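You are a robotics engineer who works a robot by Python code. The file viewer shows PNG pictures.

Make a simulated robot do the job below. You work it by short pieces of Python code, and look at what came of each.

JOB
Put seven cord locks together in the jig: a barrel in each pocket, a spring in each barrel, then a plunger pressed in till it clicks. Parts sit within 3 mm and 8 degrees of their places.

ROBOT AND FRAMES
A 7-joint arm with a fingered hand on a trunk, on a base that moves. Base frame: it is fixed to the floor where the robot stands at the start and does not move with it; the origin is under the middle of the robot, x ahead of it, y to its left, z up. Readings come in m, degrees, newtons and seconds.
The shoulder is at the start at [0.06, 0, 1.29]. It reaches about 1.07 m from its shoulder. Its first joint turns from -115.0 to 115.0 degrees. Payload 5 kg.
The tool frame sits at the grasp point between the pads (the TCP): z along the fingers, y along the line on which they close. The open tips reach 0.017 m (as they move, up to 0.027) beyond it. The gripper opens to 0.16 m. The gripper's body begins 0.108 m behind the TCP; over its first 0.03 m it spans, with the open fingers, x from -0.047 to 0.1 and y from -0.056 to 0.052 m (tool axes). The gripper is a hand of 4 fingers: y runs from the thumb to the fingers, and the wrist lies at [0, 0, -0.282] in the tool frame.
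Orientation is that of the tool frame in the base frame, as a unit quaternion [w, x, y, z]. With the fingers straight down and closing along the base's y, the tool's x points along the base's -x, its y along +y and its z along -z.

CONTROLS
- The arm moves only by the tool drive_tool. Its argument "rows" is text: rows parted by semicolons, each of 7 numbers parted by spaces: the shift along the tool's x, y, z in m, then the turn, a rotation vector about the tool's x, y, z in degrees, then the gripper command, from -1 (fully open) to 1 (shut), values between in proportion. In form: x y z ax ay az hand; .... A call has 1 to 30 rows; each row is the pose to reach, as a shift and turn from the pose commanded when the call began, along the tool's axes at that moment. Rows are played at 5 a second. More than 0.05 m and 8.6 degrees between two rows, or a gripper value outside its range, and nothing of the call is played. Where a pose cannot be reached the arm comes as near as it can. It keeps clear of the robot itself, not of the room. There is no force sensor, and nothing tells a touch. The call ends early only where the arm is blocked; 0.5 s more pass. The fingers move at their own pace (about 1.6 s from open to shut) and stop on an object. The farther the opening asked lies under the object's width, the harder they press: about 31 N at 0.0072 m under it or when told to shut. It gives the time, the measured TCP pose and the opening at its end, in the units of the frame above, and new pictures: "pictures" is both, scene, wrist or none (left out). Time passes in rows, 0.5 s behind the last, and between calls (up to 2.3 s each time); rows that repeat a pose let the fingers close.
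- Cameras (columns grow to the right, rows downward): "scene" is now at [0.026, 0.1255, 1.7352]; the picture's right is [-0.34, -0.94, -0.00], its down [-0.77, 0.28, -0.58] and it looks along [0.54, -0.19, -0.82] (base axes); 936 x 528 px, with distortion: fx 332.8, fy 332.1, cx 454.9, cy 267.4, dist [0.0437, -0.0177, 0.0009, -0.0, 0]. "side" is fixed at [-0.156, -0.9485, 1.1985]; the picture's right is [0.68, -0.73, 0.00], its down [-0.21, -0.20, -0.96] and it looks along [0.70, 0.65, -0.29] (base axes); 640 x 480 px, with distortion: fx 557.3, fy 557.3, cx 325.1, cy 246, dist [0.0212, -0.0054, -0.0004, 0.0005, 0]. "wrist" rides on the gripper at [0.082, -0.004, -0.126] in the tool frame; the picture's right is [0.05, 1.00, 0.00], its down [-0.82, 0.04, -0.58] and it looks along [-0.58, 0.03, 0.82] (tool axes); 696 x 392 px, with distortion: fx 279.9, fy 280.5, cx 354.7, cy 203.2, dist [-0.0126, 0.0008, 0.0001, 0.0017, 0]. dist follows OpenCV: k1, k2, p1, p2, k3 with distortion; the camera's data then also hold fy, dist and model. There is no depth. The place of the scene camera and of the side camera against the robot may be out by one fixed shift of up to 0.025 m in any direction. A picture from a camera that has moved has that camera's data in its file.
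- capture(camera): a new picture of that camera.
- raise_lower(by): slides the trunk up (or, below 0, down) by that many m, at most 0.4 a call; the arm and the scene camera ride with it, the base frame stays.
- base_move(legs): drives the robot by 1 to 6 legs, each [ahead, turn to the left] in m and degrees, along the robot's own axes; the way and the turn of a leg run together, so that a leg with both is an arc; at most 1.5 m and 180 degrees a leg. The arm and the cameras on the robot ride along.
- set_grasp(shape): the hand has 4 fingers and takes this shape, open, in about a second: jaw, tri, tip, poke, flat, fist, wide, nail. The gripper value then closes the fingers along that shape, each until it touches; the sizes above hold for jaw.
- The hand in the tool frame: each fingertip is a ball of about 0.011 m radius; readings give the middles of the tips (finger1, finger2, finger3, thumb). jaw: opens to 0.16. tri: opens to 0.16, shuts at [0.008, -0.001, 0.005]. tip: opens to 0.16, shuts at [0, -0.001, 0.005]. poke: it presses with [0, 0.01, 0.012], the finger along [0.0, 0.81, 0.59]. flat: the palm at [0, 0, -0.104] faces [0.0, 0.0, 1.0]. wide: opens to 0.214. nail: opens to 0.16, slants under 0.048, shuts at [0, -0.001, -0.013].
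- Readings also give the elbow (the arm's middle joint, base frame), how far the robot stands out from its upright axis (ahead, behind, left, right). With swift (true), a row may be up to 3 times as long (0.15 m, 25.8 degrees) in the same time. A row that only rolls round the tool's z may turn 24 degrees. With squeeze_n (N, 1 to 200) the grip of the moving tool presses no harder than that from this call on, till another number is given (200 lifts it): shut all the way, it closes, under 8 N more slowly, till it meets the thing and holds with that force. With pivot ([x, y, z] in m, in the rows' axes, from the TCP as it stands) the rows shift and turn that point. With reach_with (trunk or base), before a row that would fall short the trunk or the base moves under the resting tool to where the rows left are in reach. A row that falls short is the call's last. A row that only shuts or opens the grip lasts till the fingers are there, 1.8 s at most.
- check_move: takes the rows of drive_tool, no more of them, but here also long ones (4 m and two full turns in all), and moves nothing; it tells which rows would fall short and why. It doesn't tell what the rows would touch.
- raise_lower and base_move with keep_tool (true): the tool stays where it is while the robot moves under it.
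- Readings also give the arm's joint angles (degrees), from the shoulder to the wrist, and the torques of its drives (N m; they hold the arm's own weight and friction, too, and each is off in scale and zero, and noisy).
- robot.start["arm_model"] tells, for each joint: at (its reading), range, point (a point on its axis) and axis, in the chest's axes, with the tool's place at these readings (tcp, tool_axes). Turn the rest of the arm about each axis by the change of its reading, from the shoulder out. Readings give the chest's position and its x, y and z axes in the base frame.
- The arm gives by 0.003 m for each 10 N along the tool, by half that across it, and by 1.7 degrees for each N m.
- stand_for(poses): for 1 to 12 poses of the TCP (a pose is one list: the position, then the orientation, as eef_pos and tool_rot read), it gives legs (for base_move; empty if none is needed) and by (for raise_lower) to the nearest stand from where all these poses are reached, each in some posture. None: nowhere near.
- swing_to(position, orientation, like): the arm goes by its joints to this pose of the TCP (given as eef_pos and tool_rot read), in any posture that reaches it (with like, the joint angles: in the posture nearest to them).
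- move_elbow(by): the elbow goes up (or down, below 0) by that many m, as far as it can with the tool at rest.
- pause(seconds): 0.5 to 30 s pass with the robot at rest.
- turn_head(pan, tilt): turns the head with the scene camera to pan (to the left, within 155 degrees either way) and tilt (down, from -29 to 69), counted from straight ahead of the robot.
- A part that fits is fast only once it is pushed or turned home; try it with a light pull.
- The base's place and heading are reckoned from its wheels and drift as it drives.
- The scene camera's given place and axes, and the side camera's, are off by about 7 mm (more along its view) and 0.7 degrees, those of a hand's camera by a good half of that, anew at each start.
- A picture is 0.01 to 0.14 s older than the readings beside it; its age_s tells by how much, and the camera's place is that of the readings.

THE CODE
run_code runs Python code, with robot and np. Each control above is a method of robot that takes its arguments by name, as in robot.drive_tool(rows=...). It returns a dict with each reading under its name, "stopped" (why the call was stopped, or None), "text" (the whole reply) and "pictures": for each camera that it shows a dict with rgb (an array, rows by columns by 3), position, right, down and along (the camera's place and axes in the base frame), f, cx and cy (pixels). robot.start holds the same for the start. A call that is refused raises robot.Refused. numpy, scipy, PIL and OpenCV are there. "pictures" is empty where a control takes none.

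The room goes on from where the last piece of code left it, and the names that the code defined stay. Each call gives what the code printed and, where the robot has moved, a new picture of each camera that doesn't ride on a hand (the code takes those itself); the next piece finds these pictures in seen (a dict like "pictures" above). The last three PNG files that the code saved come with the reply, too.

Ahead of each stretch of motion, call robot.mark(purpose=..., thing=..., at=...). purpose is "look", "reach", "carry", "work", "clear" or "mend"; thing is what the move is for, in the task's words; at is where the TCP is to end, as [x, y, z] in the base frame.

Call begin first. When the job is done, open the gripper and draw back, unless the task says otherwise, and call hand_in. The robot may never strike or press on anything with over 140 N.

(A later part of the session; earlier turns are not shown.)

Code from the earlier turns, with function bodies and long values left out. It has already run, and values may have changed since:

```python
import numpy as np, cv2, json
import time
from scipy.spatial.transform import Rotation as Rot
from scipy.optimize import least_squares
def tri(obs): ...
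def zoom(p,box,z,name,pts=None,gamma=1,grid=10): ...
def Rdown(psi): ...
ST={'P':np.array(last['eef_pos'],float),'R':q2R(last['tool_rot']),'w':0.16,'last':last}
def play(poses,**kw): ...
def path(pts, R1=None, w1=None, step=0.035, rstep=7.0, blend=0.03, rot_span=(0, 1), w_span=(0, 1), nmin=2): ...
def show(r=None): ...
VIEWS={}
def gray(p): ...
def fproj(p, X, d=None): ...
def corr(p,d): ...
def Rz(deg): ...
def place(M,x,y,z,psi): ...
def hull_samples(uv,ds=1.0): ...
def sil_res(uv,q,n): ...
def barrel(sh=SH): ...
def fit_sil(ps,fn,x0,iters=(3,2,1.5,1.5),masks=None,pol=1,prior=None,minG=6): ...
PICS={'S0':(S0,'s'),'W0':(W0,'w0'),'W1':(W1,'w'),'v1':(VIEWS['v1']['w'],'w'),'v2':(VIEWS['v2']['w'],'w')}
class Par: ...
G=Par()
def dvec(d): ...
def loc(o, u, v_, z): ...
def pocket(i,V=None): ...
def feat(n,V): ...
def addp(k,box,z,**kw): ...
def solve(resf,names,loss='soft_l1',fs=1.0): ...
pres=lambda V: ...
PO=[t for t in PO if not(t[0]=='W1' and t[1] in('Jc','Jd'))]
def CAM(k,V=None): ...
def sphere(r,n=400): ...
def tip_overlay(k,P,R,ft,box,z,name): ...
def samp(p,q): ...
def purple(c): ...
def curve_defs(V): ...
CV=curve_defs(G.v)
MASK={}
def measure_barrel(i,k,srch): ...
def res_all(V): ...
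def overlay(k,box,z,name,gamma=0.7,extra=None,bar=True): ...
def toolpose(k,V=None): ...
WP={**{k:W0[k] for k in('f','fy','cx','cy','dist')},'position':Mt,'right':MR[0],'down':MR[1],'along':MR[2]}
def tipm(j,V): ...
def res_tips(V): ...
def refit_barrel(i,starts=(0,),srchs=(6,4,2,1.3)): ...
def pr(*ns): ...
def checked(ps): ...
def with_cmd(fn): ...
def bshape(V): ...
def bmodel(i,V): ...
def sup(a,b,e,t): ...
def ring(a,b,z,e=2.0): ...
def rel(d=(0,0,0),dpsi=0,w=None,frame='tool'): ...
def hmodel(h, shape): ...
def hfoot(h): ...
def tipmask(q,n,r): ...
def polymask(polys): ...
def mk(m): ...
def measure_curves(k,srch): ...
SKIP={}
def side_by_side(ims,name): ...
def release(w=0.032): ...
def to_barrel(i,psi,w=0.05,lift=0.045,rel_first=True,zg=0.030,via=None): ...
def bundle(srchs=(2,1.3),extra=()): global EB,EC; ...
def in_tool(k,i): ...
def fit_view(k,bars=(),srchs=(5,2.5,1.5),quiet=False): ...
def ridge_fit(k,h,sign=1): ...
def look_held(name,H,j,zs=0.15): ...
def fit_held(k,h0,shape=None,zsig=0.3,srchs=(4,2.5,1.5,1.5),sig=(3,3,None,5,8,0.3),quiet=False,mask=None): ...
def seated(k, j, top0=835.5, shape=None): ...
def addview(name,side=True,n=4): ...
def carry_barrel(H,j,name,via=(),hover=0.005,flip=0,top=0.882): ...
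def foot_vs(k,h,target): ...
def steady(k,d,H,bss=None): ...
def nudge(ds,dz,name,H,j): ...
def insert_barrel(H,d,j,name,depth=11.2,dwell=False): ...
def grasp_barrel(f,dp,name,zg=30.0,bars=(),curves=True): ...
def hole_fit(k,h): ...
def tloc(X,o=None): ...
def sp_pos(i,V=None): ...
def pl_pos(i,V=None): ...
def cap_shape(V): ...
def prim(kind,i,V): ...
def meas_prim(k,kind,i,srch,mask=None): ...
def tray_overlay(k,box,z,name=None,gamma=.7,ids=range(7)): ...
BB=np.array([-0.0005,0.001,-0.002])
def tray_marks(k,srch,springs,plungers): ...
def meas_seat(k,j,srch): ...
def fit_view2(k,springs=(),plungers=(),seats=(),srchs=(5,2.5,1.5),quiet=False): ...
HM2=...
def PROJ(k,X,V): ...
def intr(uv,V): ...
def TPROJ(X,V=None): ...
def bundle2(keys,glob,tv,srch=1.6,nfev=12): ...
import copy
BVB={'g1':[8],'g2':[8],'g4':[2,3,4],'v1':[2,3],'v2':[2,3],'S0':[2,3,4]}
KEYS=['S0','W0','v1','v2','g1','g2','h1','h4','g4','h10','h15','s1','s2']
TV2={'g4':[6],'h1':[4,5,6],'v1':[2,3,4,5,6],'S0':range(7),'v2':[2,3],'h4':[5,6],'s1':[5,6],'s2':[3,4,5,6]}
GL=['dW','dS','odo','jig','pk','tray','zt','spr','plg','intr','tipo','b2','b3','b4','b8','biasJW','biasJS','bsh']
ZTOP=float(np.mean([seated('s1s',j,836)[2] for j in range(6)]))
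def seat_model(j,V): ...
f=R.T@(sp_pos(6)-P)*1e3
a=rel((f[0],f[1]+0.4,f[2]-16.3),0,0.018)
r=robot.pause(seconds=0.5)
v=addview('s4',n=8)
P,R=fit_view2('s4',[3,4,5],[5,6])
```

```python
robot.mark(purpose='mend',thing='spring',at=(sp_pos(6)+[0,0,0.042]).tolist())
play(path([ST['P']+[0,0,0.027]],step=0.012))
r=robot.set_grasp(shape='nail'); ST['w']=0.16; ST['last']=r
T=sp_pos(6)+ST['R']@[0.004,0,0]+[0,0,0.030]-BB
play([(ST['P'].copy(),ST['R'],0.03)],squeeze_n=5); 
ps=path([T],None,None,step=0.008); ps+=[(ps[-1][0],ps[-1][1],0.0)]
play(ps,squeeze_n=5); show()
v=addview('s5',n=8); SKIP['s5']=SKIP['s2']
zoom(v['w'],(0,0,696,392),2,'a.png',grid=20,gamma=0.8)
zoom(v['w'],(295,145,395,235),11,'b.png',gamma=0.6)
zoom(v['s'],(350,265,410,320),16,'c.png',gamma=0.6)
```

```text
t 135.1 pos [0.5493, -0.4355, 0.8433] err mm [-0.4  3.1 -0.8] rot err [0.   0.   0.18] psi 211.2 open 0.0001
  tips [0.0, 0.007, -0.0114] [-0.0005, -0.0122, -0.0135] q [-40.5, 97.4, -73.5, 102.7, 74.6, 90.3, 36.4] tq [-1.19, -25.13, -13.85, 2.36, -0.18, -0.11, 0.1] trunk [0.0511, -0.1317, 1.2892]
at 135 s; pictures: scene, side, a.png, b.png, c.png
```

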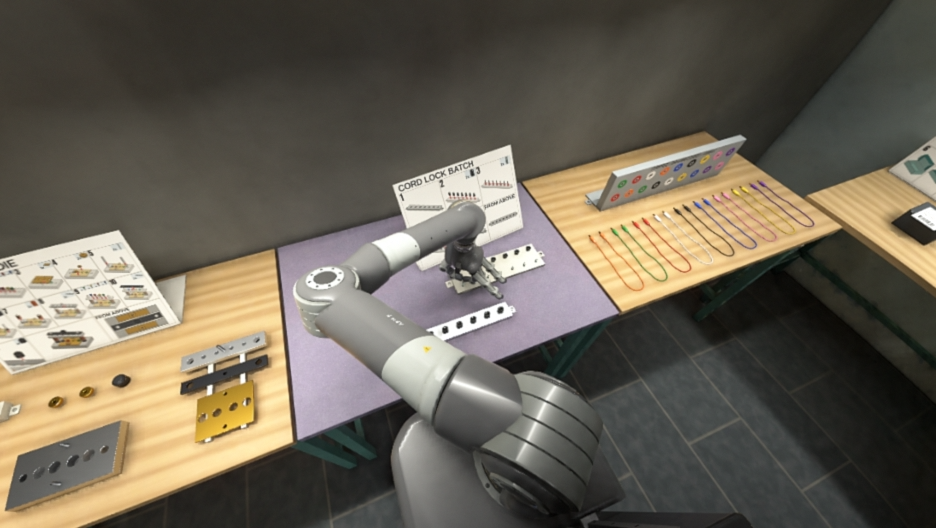

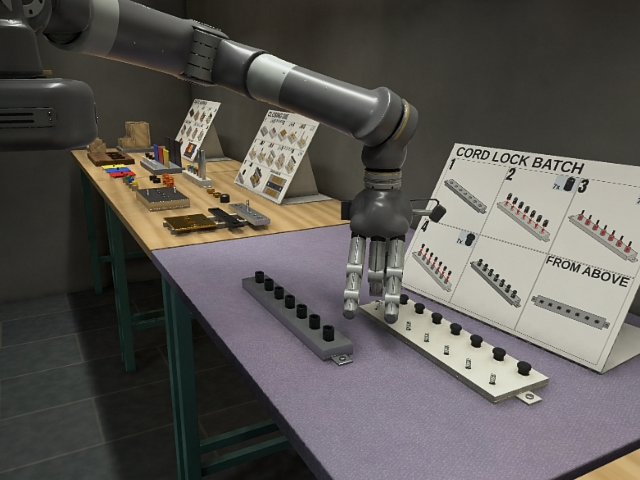

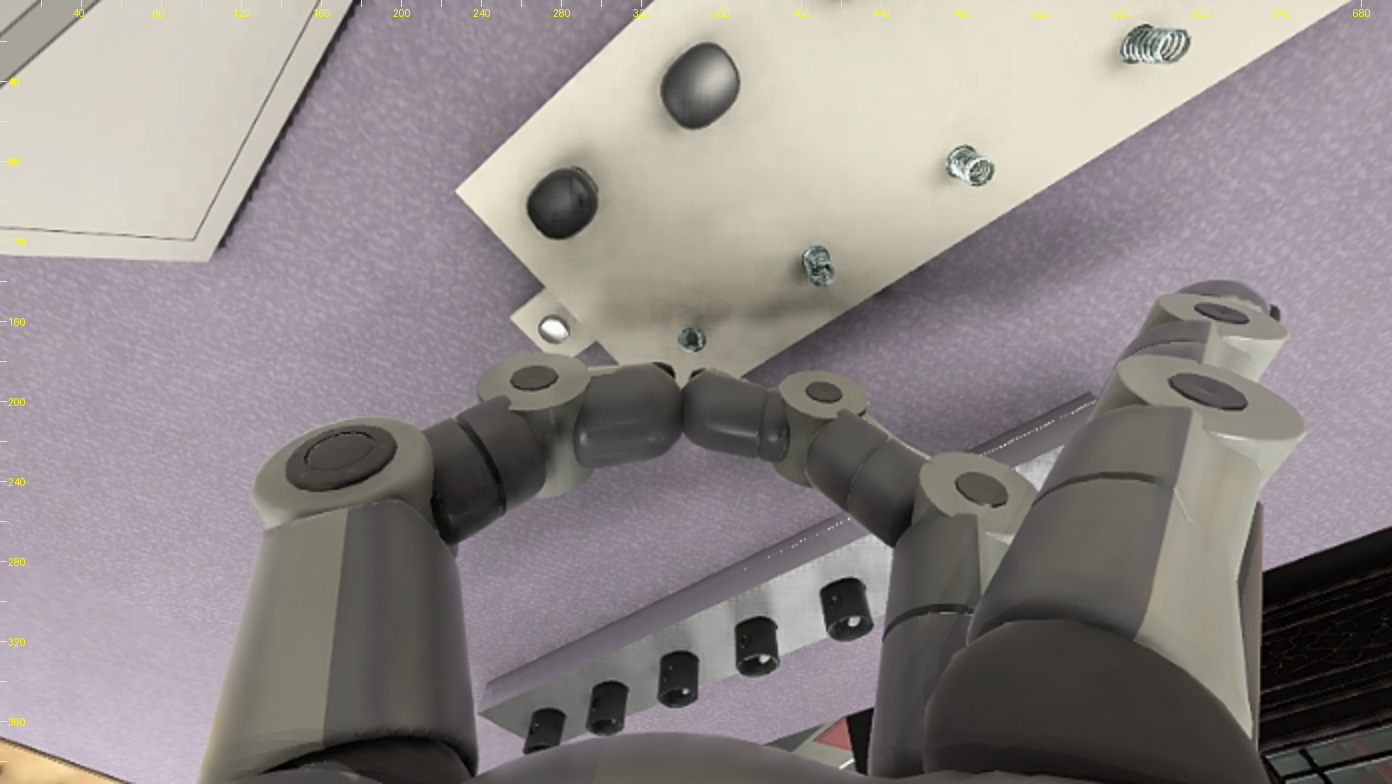

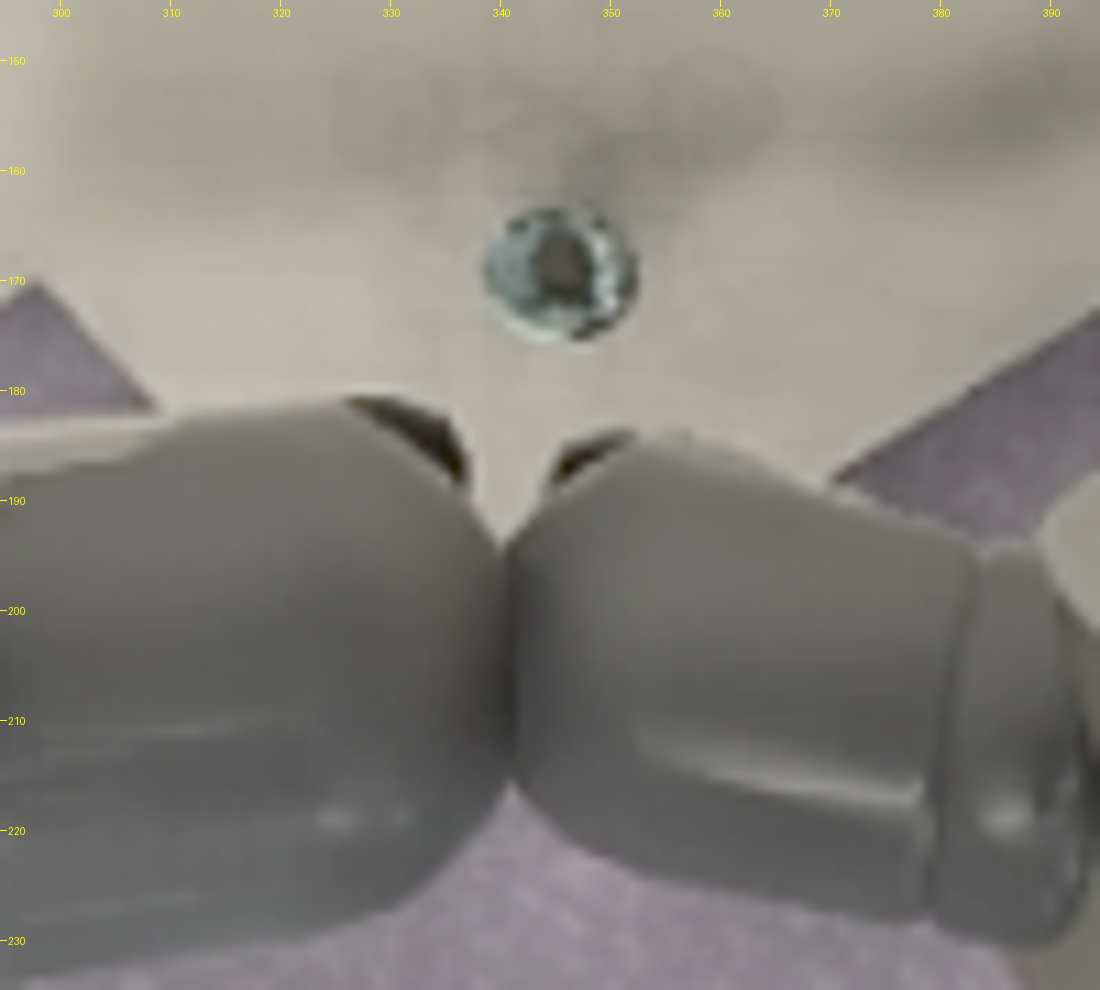

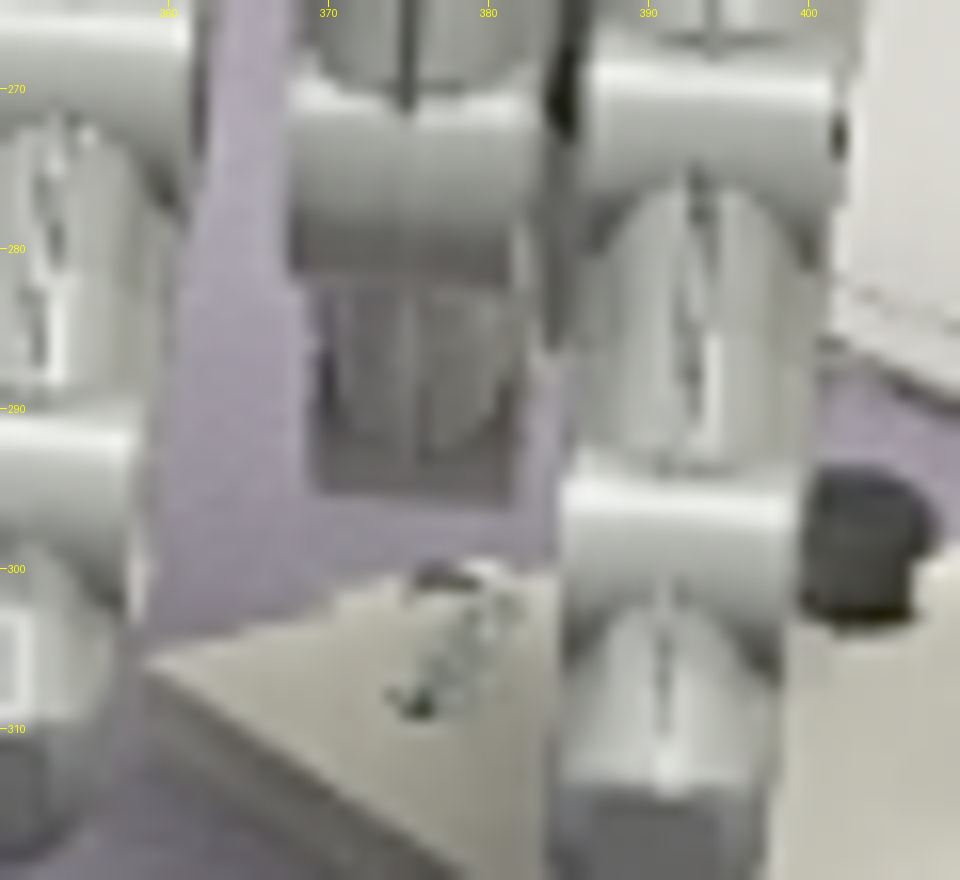

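```python
HM3=polymask([[(95,392),(120,262),(122,232),(150,203),(210,205),(232,198),(240,172),(300,174),(338,176),(392,180),(432,182),(440,210),(470,222),(540,215),(560,170),(585,135),(660,135),(690,215),(660,392),(432,392),(432,275),(385,244),(340,230),(290,248),(250,272),(243,290),(243,392)],[(230,392),(250,372),(300,362),(380,366),(440,380),(440,392)]])
MASK['s5']=mk(HM3)
P,R=fit_view2('s5',[3,4,5],[5,6]); print('hole in tool',R.T@(sp_pos(6)-P)*1e3)
def CAM(k,V=None):
    V=V or G.v; p,kind=PICS[k]
    q=corr(p,dvec(V['dS'] if kind=='s' else V['dW']+V.get('n_'+k,0)))
    if kind=='w0':
        o=V['odo'];R=Rz(o[2]); q['position']=R.T@(q['position']-[o[0]/1e3,o[1]/1e3,0])
        for a in('right','down','along'): q[a]=R.T@q[a]
    if kind!='s':
        i=V['intr']; q['cx']+=i[1];q['cy']+=i[2];q['f']*=1+i[0]/100;q['fy']*=1+i[0]/100
    return q
X,e=tri([(CAM('s5'),(344.2,169.3)),(CAM('s5s'),(379.8,302.7))]); print('top rel. hole (tool axes)',R.T@(X-sp_pos(6))*1e3,e)
for z in(0,1,2,3,4): print(z,TPROJ([[0.0055,0.003,z/1e3],[0.007,-0.008,z/1e3],[0,-0.0016,z/1e3]]).round(1).tolist())
# nail in the side view of s1 (profile) and s4 (standing on the tray)
P1,R1=toolpose('s1')
pts=np.array([[x,y,z] for y in(0.0125,-0.0185) for x in(-0.005,0,0.005) for z in(0.000,0.002,0.004)])
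zoom(VIEWS['s1']['s'],(350,265,412,296),24,'a.png',gamma=.7,pts=PROJ('s1s',P1+pts@R1.T,G.v),grid=5)
zoom(VIEWS['s1']['w'],(285,170,390,215),14,'b.png',gamma=.7,pts=TPROJ(pts),grid=5)
```

```text
s5 tool [ 548.91 -435.25  842.32] +- [0.15 0.09 0.05] bias [-0.76  3.33 -1.77] [-0.08 -0.08  0.11] rms 0.34 [('Jbd', 32), ('Jca', 9), ('Tbd', 27), ('Tdc', 16), ('Tca', 68)] [('sh3', 24), ('sh4', 20), ('sh5', 15), ('pc5', 61), ('pc6', 61)] []
hole in tool [-1.9249  0.9886 30.2222]
top rel. hole (tool axes) [  5.7914  -1.1839 -10.7905] [array([ 0., -0.]), array([-0., -0.])]
0 [[349.1, 183.8], [328.6, 180.5], [340.3, 192.1]]
1 [[349.2, 182.9], [328.8, 179.5], [340.4, 191.1]]
2 [[349.2, 182.0], [328.9, 178.6], [340.5, 190.2]]
3 [[349.2, 181.0], [329.0, 177.7], [340.5, 189.2]]
4 [[349.2, 180.1], [329.2, 176.8], [340.6, 188.3]]
at 135 s; pictures: a.png, b.png
```

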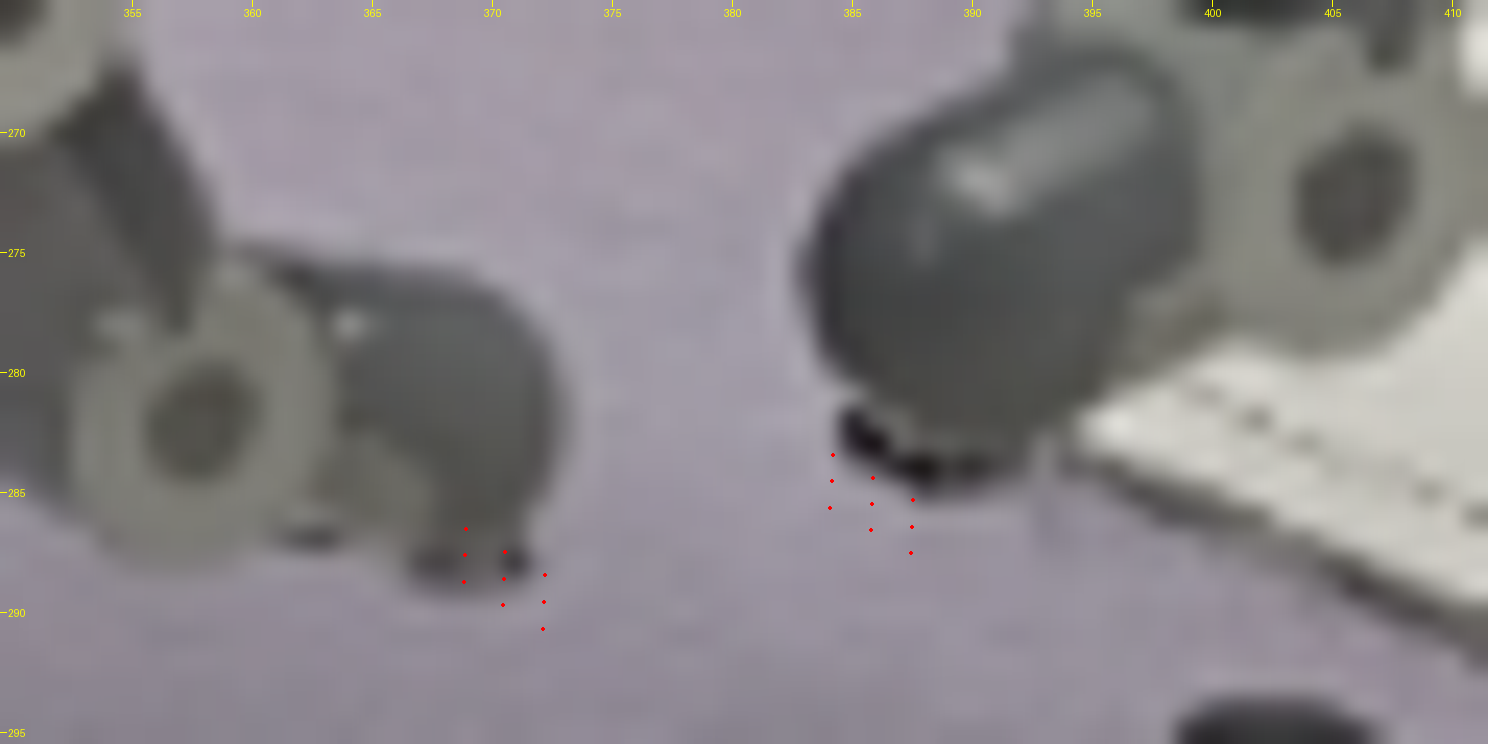

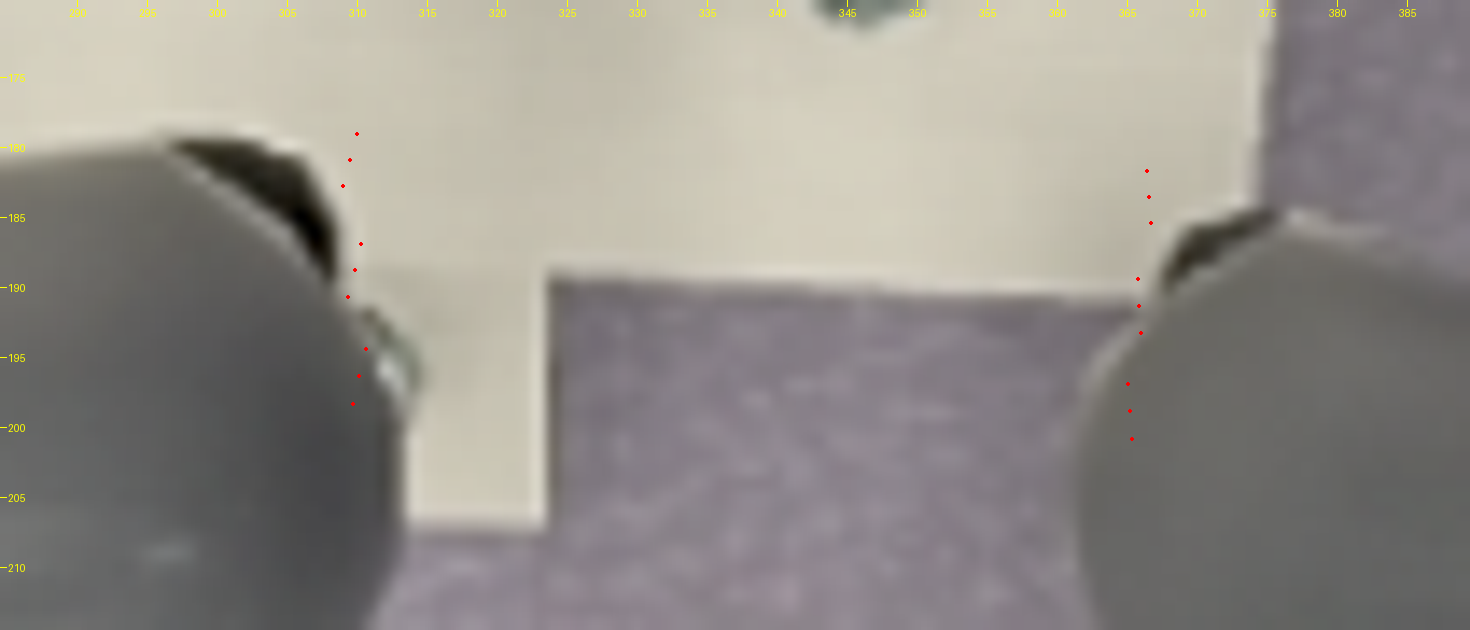

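```python
robot.mark(purpose='mend',thing='spring',at=(sp_pos(6)+ST['R']@[0.004,0.0008,0]+[0,0,0.008]).tolist())
play([(ST['P'].copy(),ST['R'],0.017)])
a=rel((2.2,1.6,21.8)); ps=path([a[0]],step=0.006); play(ps+[ps[-1]]*2); show()
v=addview('s6',n=8); SKIP['s6']=SKIP['s2']; MASK['s6']=mk(HM3)
P,R=fit_view2('s6',[3,4,5],[5,6]); print('hole in tool',R.T@(sp_pos(6)-P)*1e3,'top in tool',R.T@(X-P)*1e3)
side_by_side([zoom(v['w'],(295,155,395,235),10,None,gamma=0.6,pts=PROJ('s6',[X,sp_pos(6)],G.v)),zoom(v['s'],(355,285,400,325),14,None,gamma=0.6)],'a.png')
```

```text
t 137.7 pos [0.5485, -0.4416, 0.8202] err mm [-0.9 -0.3 -2.1] rot err [ 0.1  -0.06  0.18] psi 211.2 open 0.0169
  tips [0.0, 0.0192, -0.0123] [-0.0001, -0.0213, -0.0134] q [-39.3, 99.1, -72.3, 100.8, 76.7, 88.8, 37.1] tq [-1.73, -25.64, -13.79, 3.04, -0.06, -0.2, 0.07] trunk [0.0511, -0.1317, 1.2892]
s6 tool [ 548.63 -440.71  821.2 ] +- [0.11 0.07 0.04] bias [-0.8   0.59 -1.09] [-0.04 -0.08  0.11] rms 0.45 [('Jbd', 49), ('Jca', 9), ('Tbd', 31), ('Tdc', 16), ('Tca', 62)] [('sh3', 28), ('sh4', 22), ('sh5', 17), ('pc5', 69), ('pc6', 63)] []
hole in tool [-6.4033 -2.0755  9.0997] top in tool [-0.6189 -3.2629 -1.6942]
at 138 s; pictures: scene, side, a.png
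```

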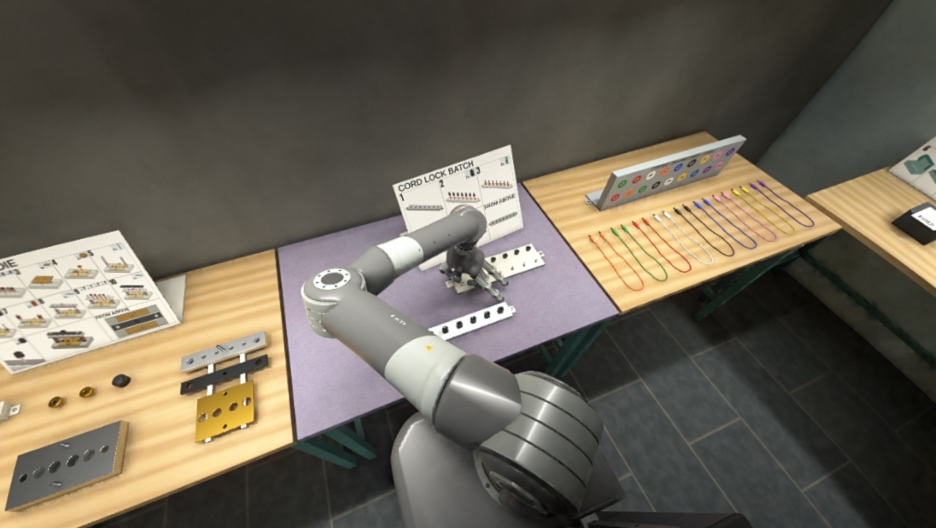

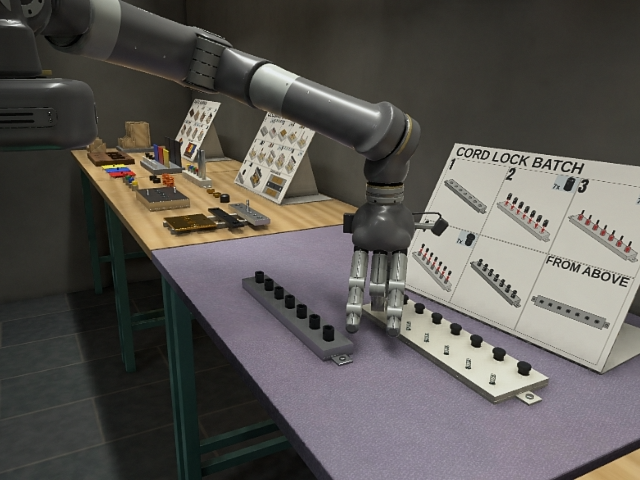

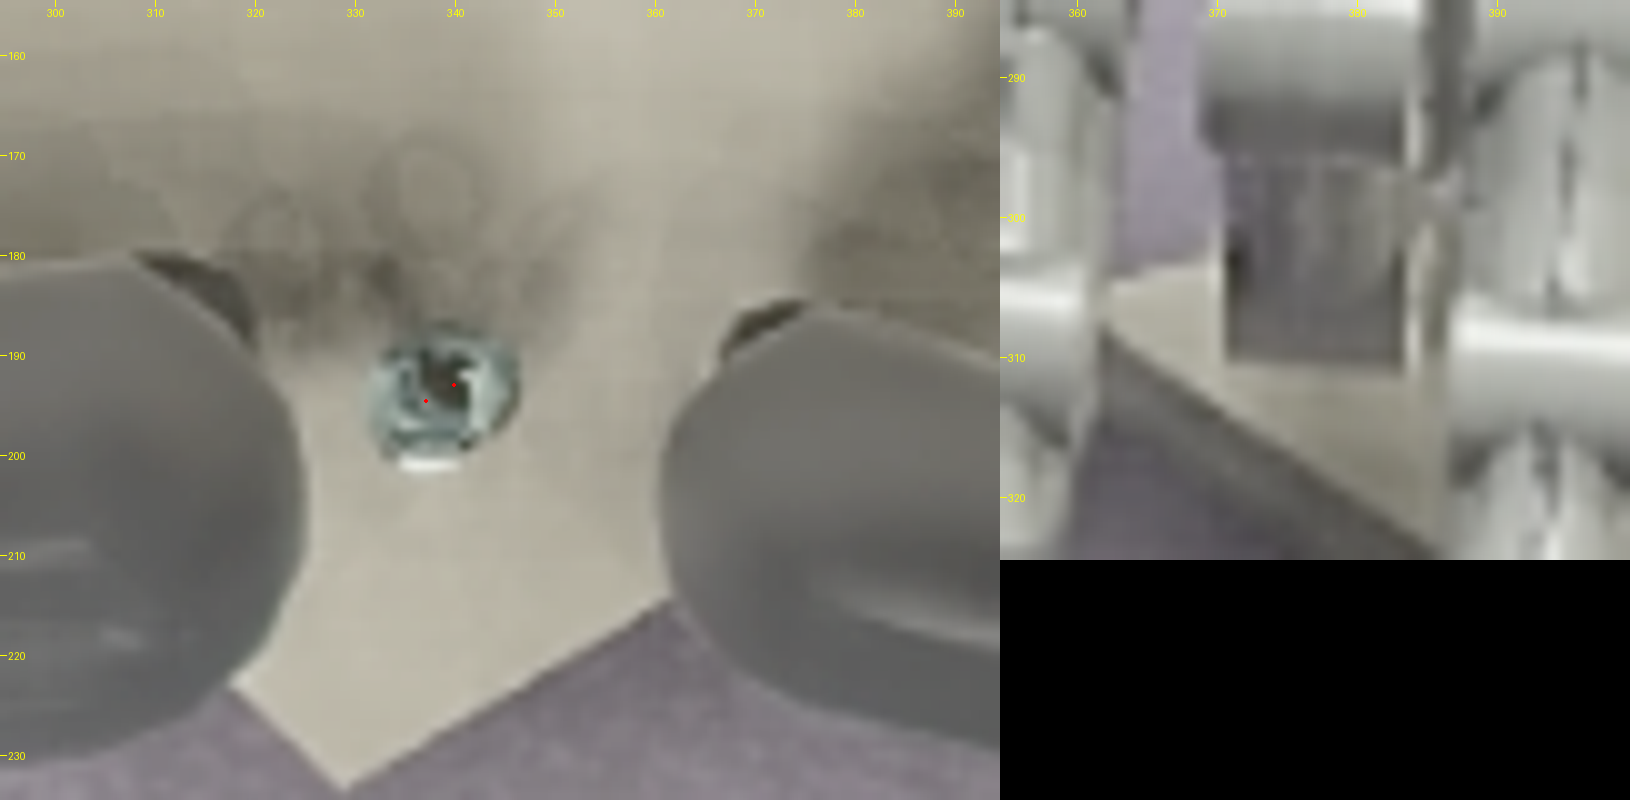

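```python
a=rel((-1.8,-1.1,1.5)); play([a,a]); 
v=addview('s7'); SKIP['s7']=SKIP['s2']; MASK['s7']=mk(HM3)
P,R=fit_view2('s7',[3,4,5],[5,6],quiet=True); tp=R.T@(X-P)*1e3; print('hole in tool',R.T@(sp_pos(6)-P)*1e3,'top in tool',tp)
if -4.0<tp[2]<-2.2 and abs(tp[0]-1.5)<2.6 and abs(tp[1]+1.9)<1.5:
    play([(a[0],a[1],0.0)],squeeze_n=4); show()
    v=addview('s8',n=8); SKIP['s8']=SKIP['s2']; MASK['s8']=mk(HM3)
    P,R=fit_view2('s8',[3,4,5],[5,6],quiet=True); print('hole in tool',R.T@(sp_pos(6)-P)*1e3)
side_by_side([zoom(v['w'],(305,160,380,225),12,None,gamma=0.6),zoom(v['s'],(355,285,400,325),14,None,gamma=0.6)],'a.png')
```

```text
hole in tool [-4.2386 -0.6605  8.3433] top in tool [ 1.557  -1.8369 -2.4458]
t 139.5 pos [0.5467, -0.4386, 0.8192] err mm [-2.8  0.6 -1.6] rot err [0.   0.   0.18] psi 211.2 open 0.0002
  tips [-0.0007, 0.0091, -0.0119] [0.0003, -0.0145, -0.0142] q [-39.7, 99.2, -72.1, 101.1, 76.9, 88.7, 37.2] tq [-0.85, -24.94, -14.04, 2.43, 0.01, -0.13, 0.02] trunk [0.051, -0.1317, 1.2891]
hole in tool [-3.8916 -0.7459  8.3852]
at 140 s; pictures: scene, side, a.png
```

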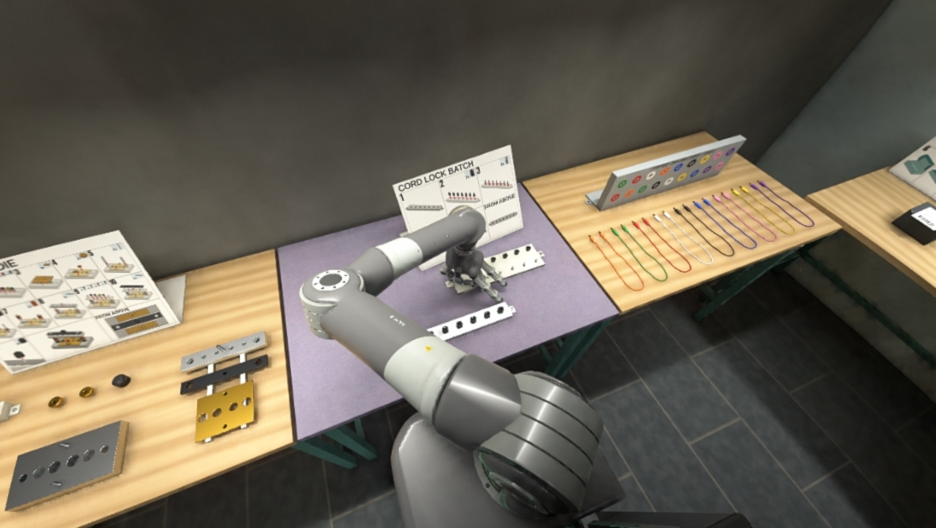

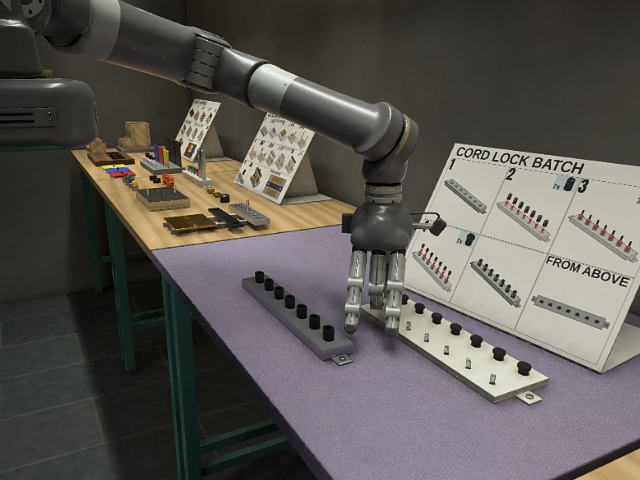

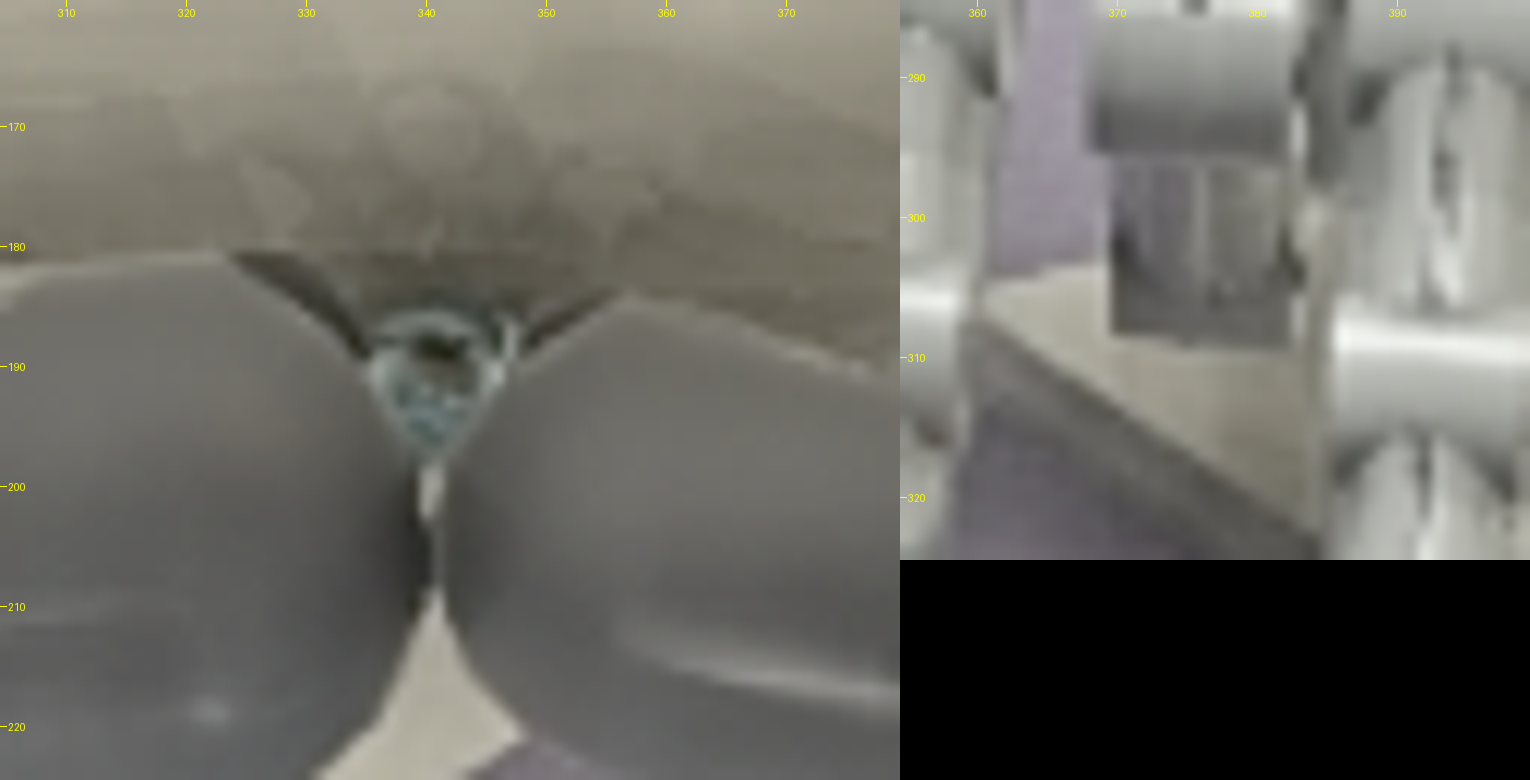

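```python
robot.mark(purpose='mend',thing='spring',at=(sp_pos(6)+[0,0,0.009]).tolist())
a=rel((-4.3,0.6,-0.6)); ps=path([a[0]],step=0.002); play(ps+[ps[-1]]); show()
v=addview('s9',n=8); SKIP['s9']=SKIP['s2']; MASK['s9']=mk(HM3)
P,R=fit_view2('s9',[3,4,5],[5,6],quiet=True); print('hole in tool',R.T@(sp_pos(6)-P)*1e3)
side_by_side([zoom(v['w'],(305,160,380,225),12,None,gamma=0.6,pts=PROJ('s9',prim('sh',6,G.v)[::6],G.v)),zoom(v['s'],(355,285,400,325),14,None,gamma=0.6)],'a.png')
```

```text
t 140.6 pos [0.546, -0.4335, 0.8196] err mm [-0.7  2.3 -1.8] rot err [ 0.04 -0.16  0.08] psi 211.1 open 0.0002
  tips [-0.0002, 0.0084, -0.0115] [-0.0002, -0.0131, -0.0136] q [-40.7, 99.9, -72.3, 101.9, 77.5, 89.4, 36.9] tq [-1.02, -25.19, -13.09, 3.15, -0.07, -0.19, 0.08] trunk [0.052, -0.1315, 1.2905]
hole in tool [ 0.8126 -0.7966  8.5913]
at 141 s; pictures: scene, side, a.png
```

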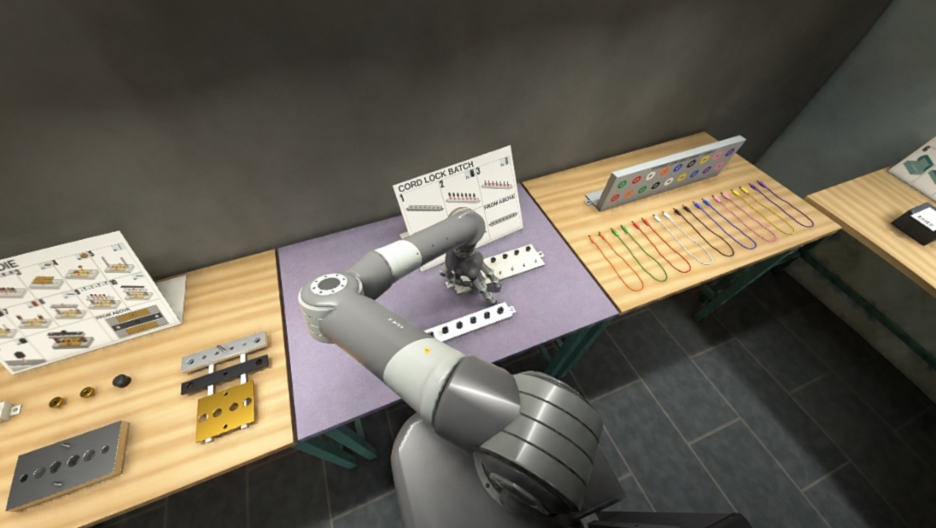

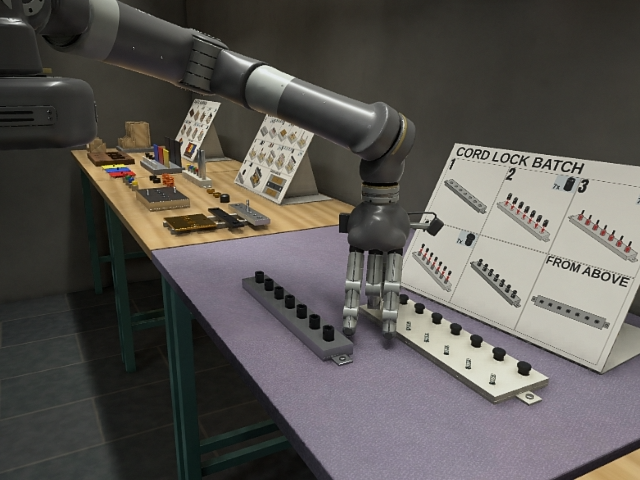

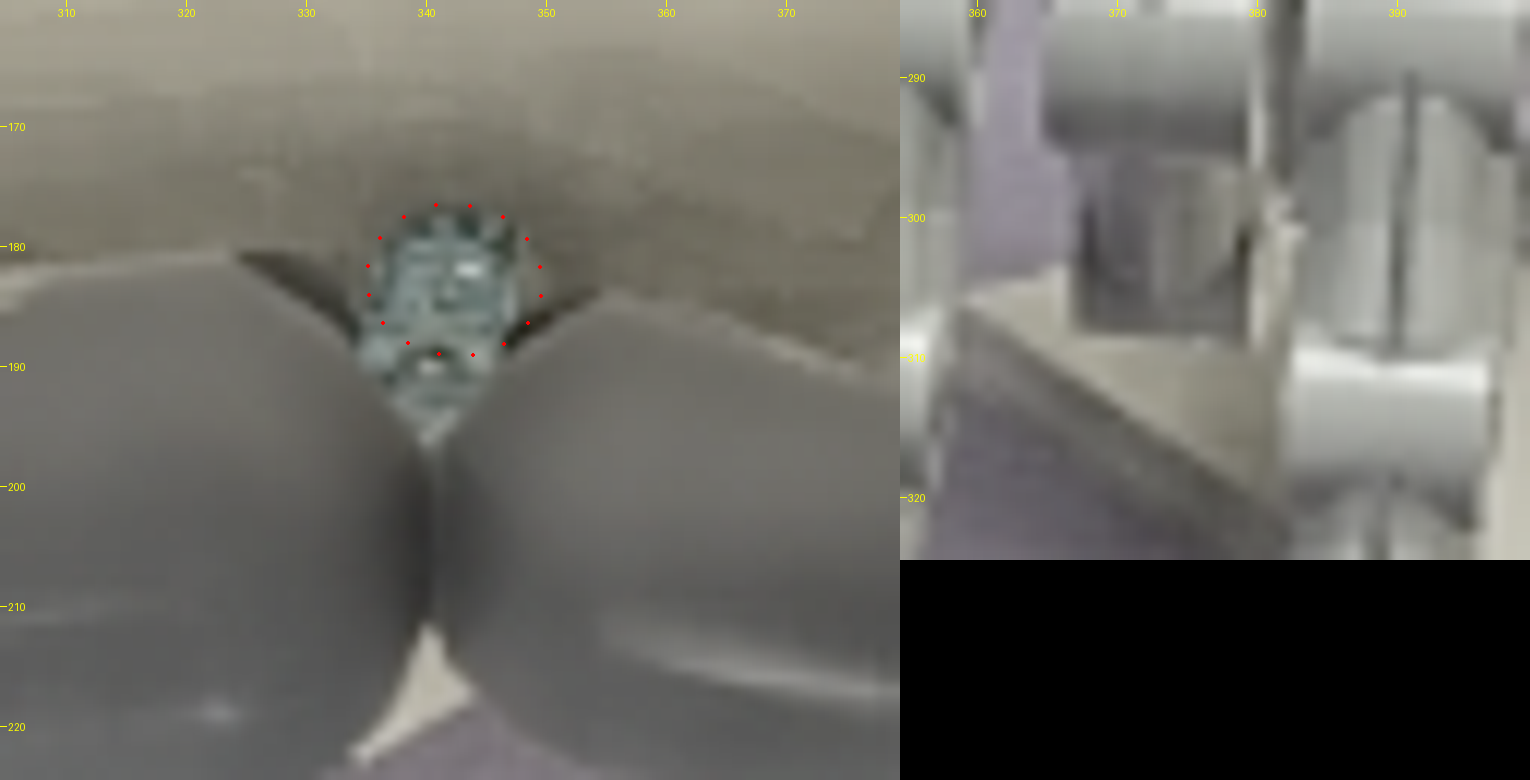

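```python
robot.mark(purpose='carry',thing='spring',at=(pocket(6)+[0,0,0.0205]).tolist())
ps=path([ST['P']+[0,0,0.020]],step=0.006); play(ps); show()
v=addview('s10',n=8); SKIP['s10']=SKIP['s2']; MASK['s10']=mk(HM3)
P,R=fit_view2('s10',[3,4,5],[5,6]); print('hole in tool',R.T@(sp_pos(6)-P)*1e3)
side_by_side([zoom(v['w'],(305,145,380,210),12,None,gamma=0.7),zoom(v['s'],(355,275,400,320),17,None,gamma=0.8)],'a.png')
```

```text
t 141.9 pos [0.5461, -0.434, 0.8382] err mm [-0.6  1.8 -3.2] rot err [-0.06 -0.1   0.18] psi 211.2 open 0.0002
  tips [-0.0002, 0.0084, -0.0115] [-0.0002, -0.0131, -0.0136] q [-40.8, 97.8, -73.2, 103.1, 75.2, 90.1, 36.2] tq [-0.92, -25.11, -13.32, 2.52, -0.17, -0.07, 0.14] trunk [0.0521, -0.1315, 1.2905]
s10 tool [ 546.17 -433.55  839.98] +- [0.14 0.08 0.04] bias [-0.55  2.26 -1.41] [-0.1  -0.14  0.11] rms 0.35 [('Jbd', 35), ('Jca', 10), ('Tbd', 25), ('Tdc', 17), ('Tca', 68)] [('sh3', 26), ('sh4', 23), ('sh5', 17), ('pc5', 63), ('pc6', 61)] []
hole in tool [ 0.93   -0.4645 27.8889]
at 142 s; pictures: scene, side, a.png
```

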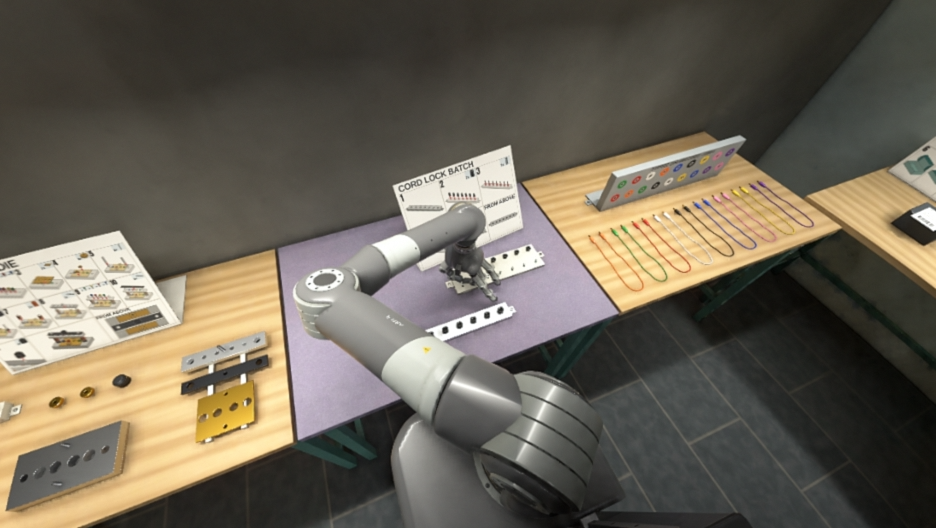

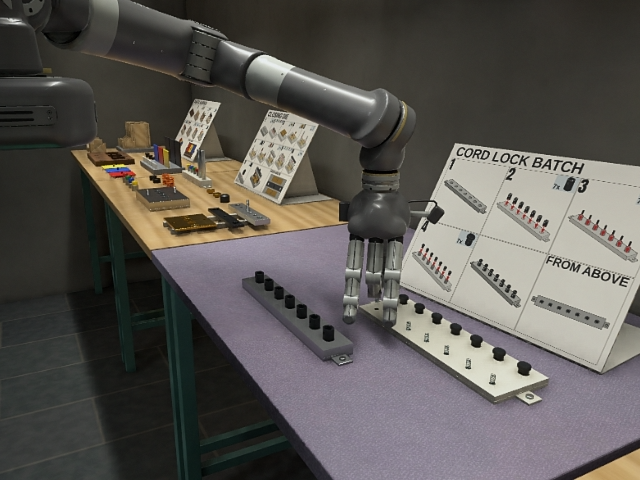

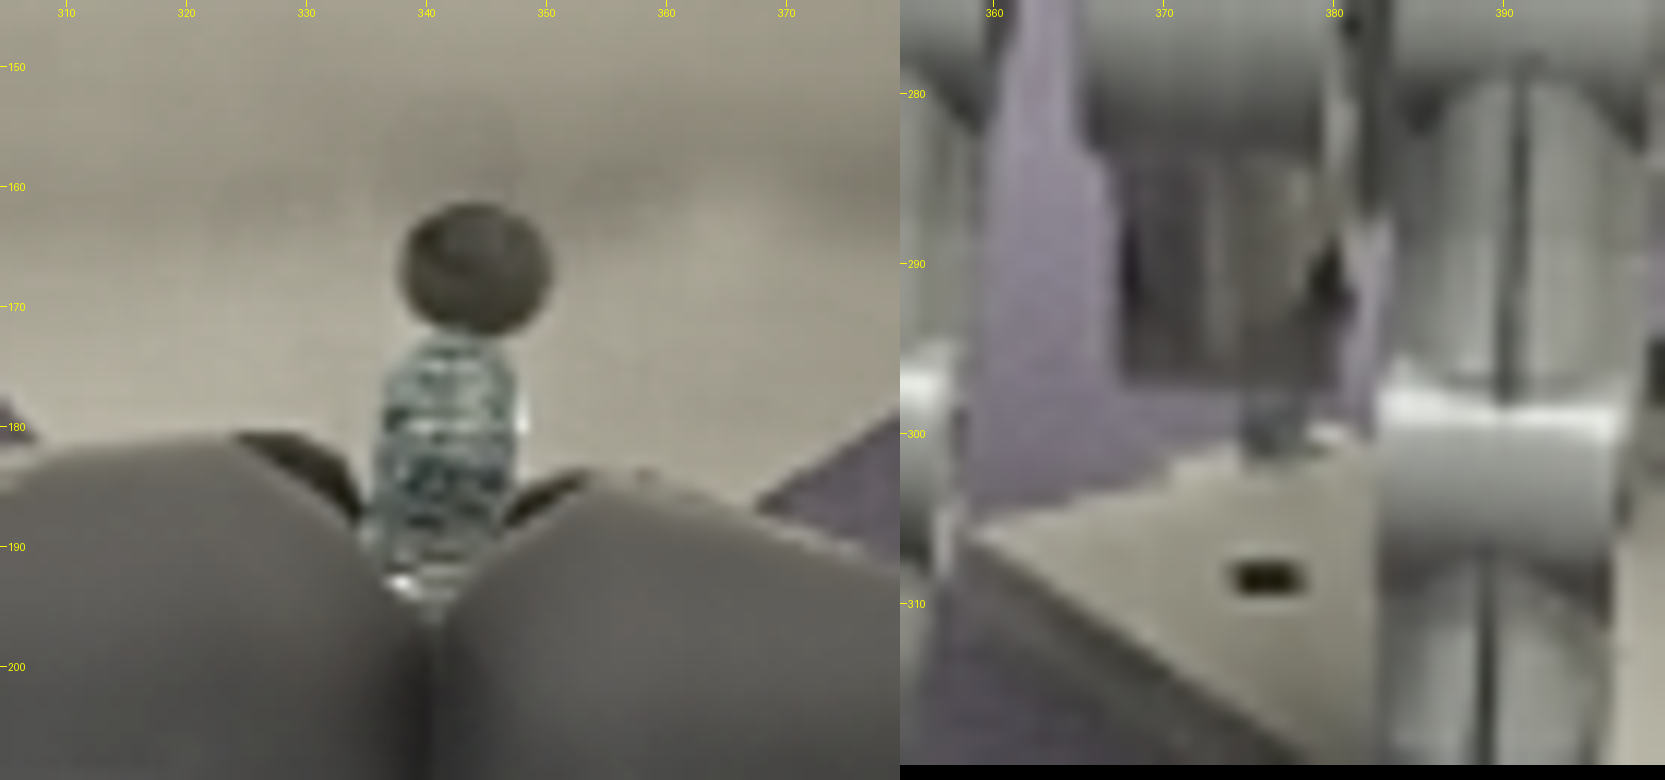

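```python
X,e=tri([(CAM('s10'),(342.3,177.4)),(CAM('s10s'),(376.3,301.0))]); SF=R.T@(X-P); print('foot in tool',SF*1e3,e)
def spr_model(f,top=(0.3,-1.6,0)):
    # f: foot in the tool frame (m); the axis runs through the pinch point
    t=np.array(top)/1e3; ax=(f-t)/np.linalg.norm(f-t); Rr=Rot.align_vectors([ax],[[0,0,1]])[0].as_matrix(); r=ring(.0034,.0034,0)@Rr.T
    return np.r_[f+r,t+r]
def carry_spring(j,SF,name,psi=211,hover=0.004):
    R1=Rdown(psi); top=np.r_[pocket(j)[:2],ZTOP/1e3]; T=top-R1@SF+[0,0,hover]
    robot.mark(purpose='carry',thing='spring',at=(top+[0,0,0.002]).tolist())
    zc=T[2]+0.016
    ps=with_cmd([lambda:path([np.r_[ST['P'][:2],zc],np.r_[T[:2],zc],T-BB+[0,0,0.007]],R1,step=0.03,rstep=8,blend=0.02,rot_span=(.15,.85)),lambda:path([T-BB],step=0.0055)])
    ps+=[ps[-1]]; print('rows',len(ps)); play(checked(ps)); show()
    v=addview(name,n=6); SKIP[name]=SKIP['s2']; MASK[name]=mk(HM3); return v
v=carry_spring(6,SF,'s11')
overlay('s11',(0,0,696,392),2,'a.png',gamma=0.8,bar=False,extra=np.concatenate([seat_model(j,G.v)[::4] for j in range(7)]))
side_by_side([zoom(v['w'],(305,140,380,210),12,None,gamma=0.6),zoom(v['s'],(240,240,285,290),16,None,gamma=0.8)],'b.png')
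```

```text
foot in tool [ 0.9284 -1.0917 14.3616] [array([-0.1,  0.3]), array([0.1, 0.1])]
rows 15
t 145.0 pos [0.4851, -0.2014, 0.8533] err mm [-3.1  1.5 -3.1] rot err [ 0.1  -0.06  0.18] psi 211.2 open 0.0002
  tips [-0.0002, 0.0084, -0.0115] [-0.0002, -0.0131, -0.0136] q [-78.0, 94.1, -67.2, 128.2, 81.7, 89.2, 48.1] tq [-0.79, -19.35, -12.05, 3.96, -0.04, -0.21, 0.03] trunk [0.0518, -0.1311, 1.2916]
at 145 s; pictures: scene, side, a.png, b.png
```

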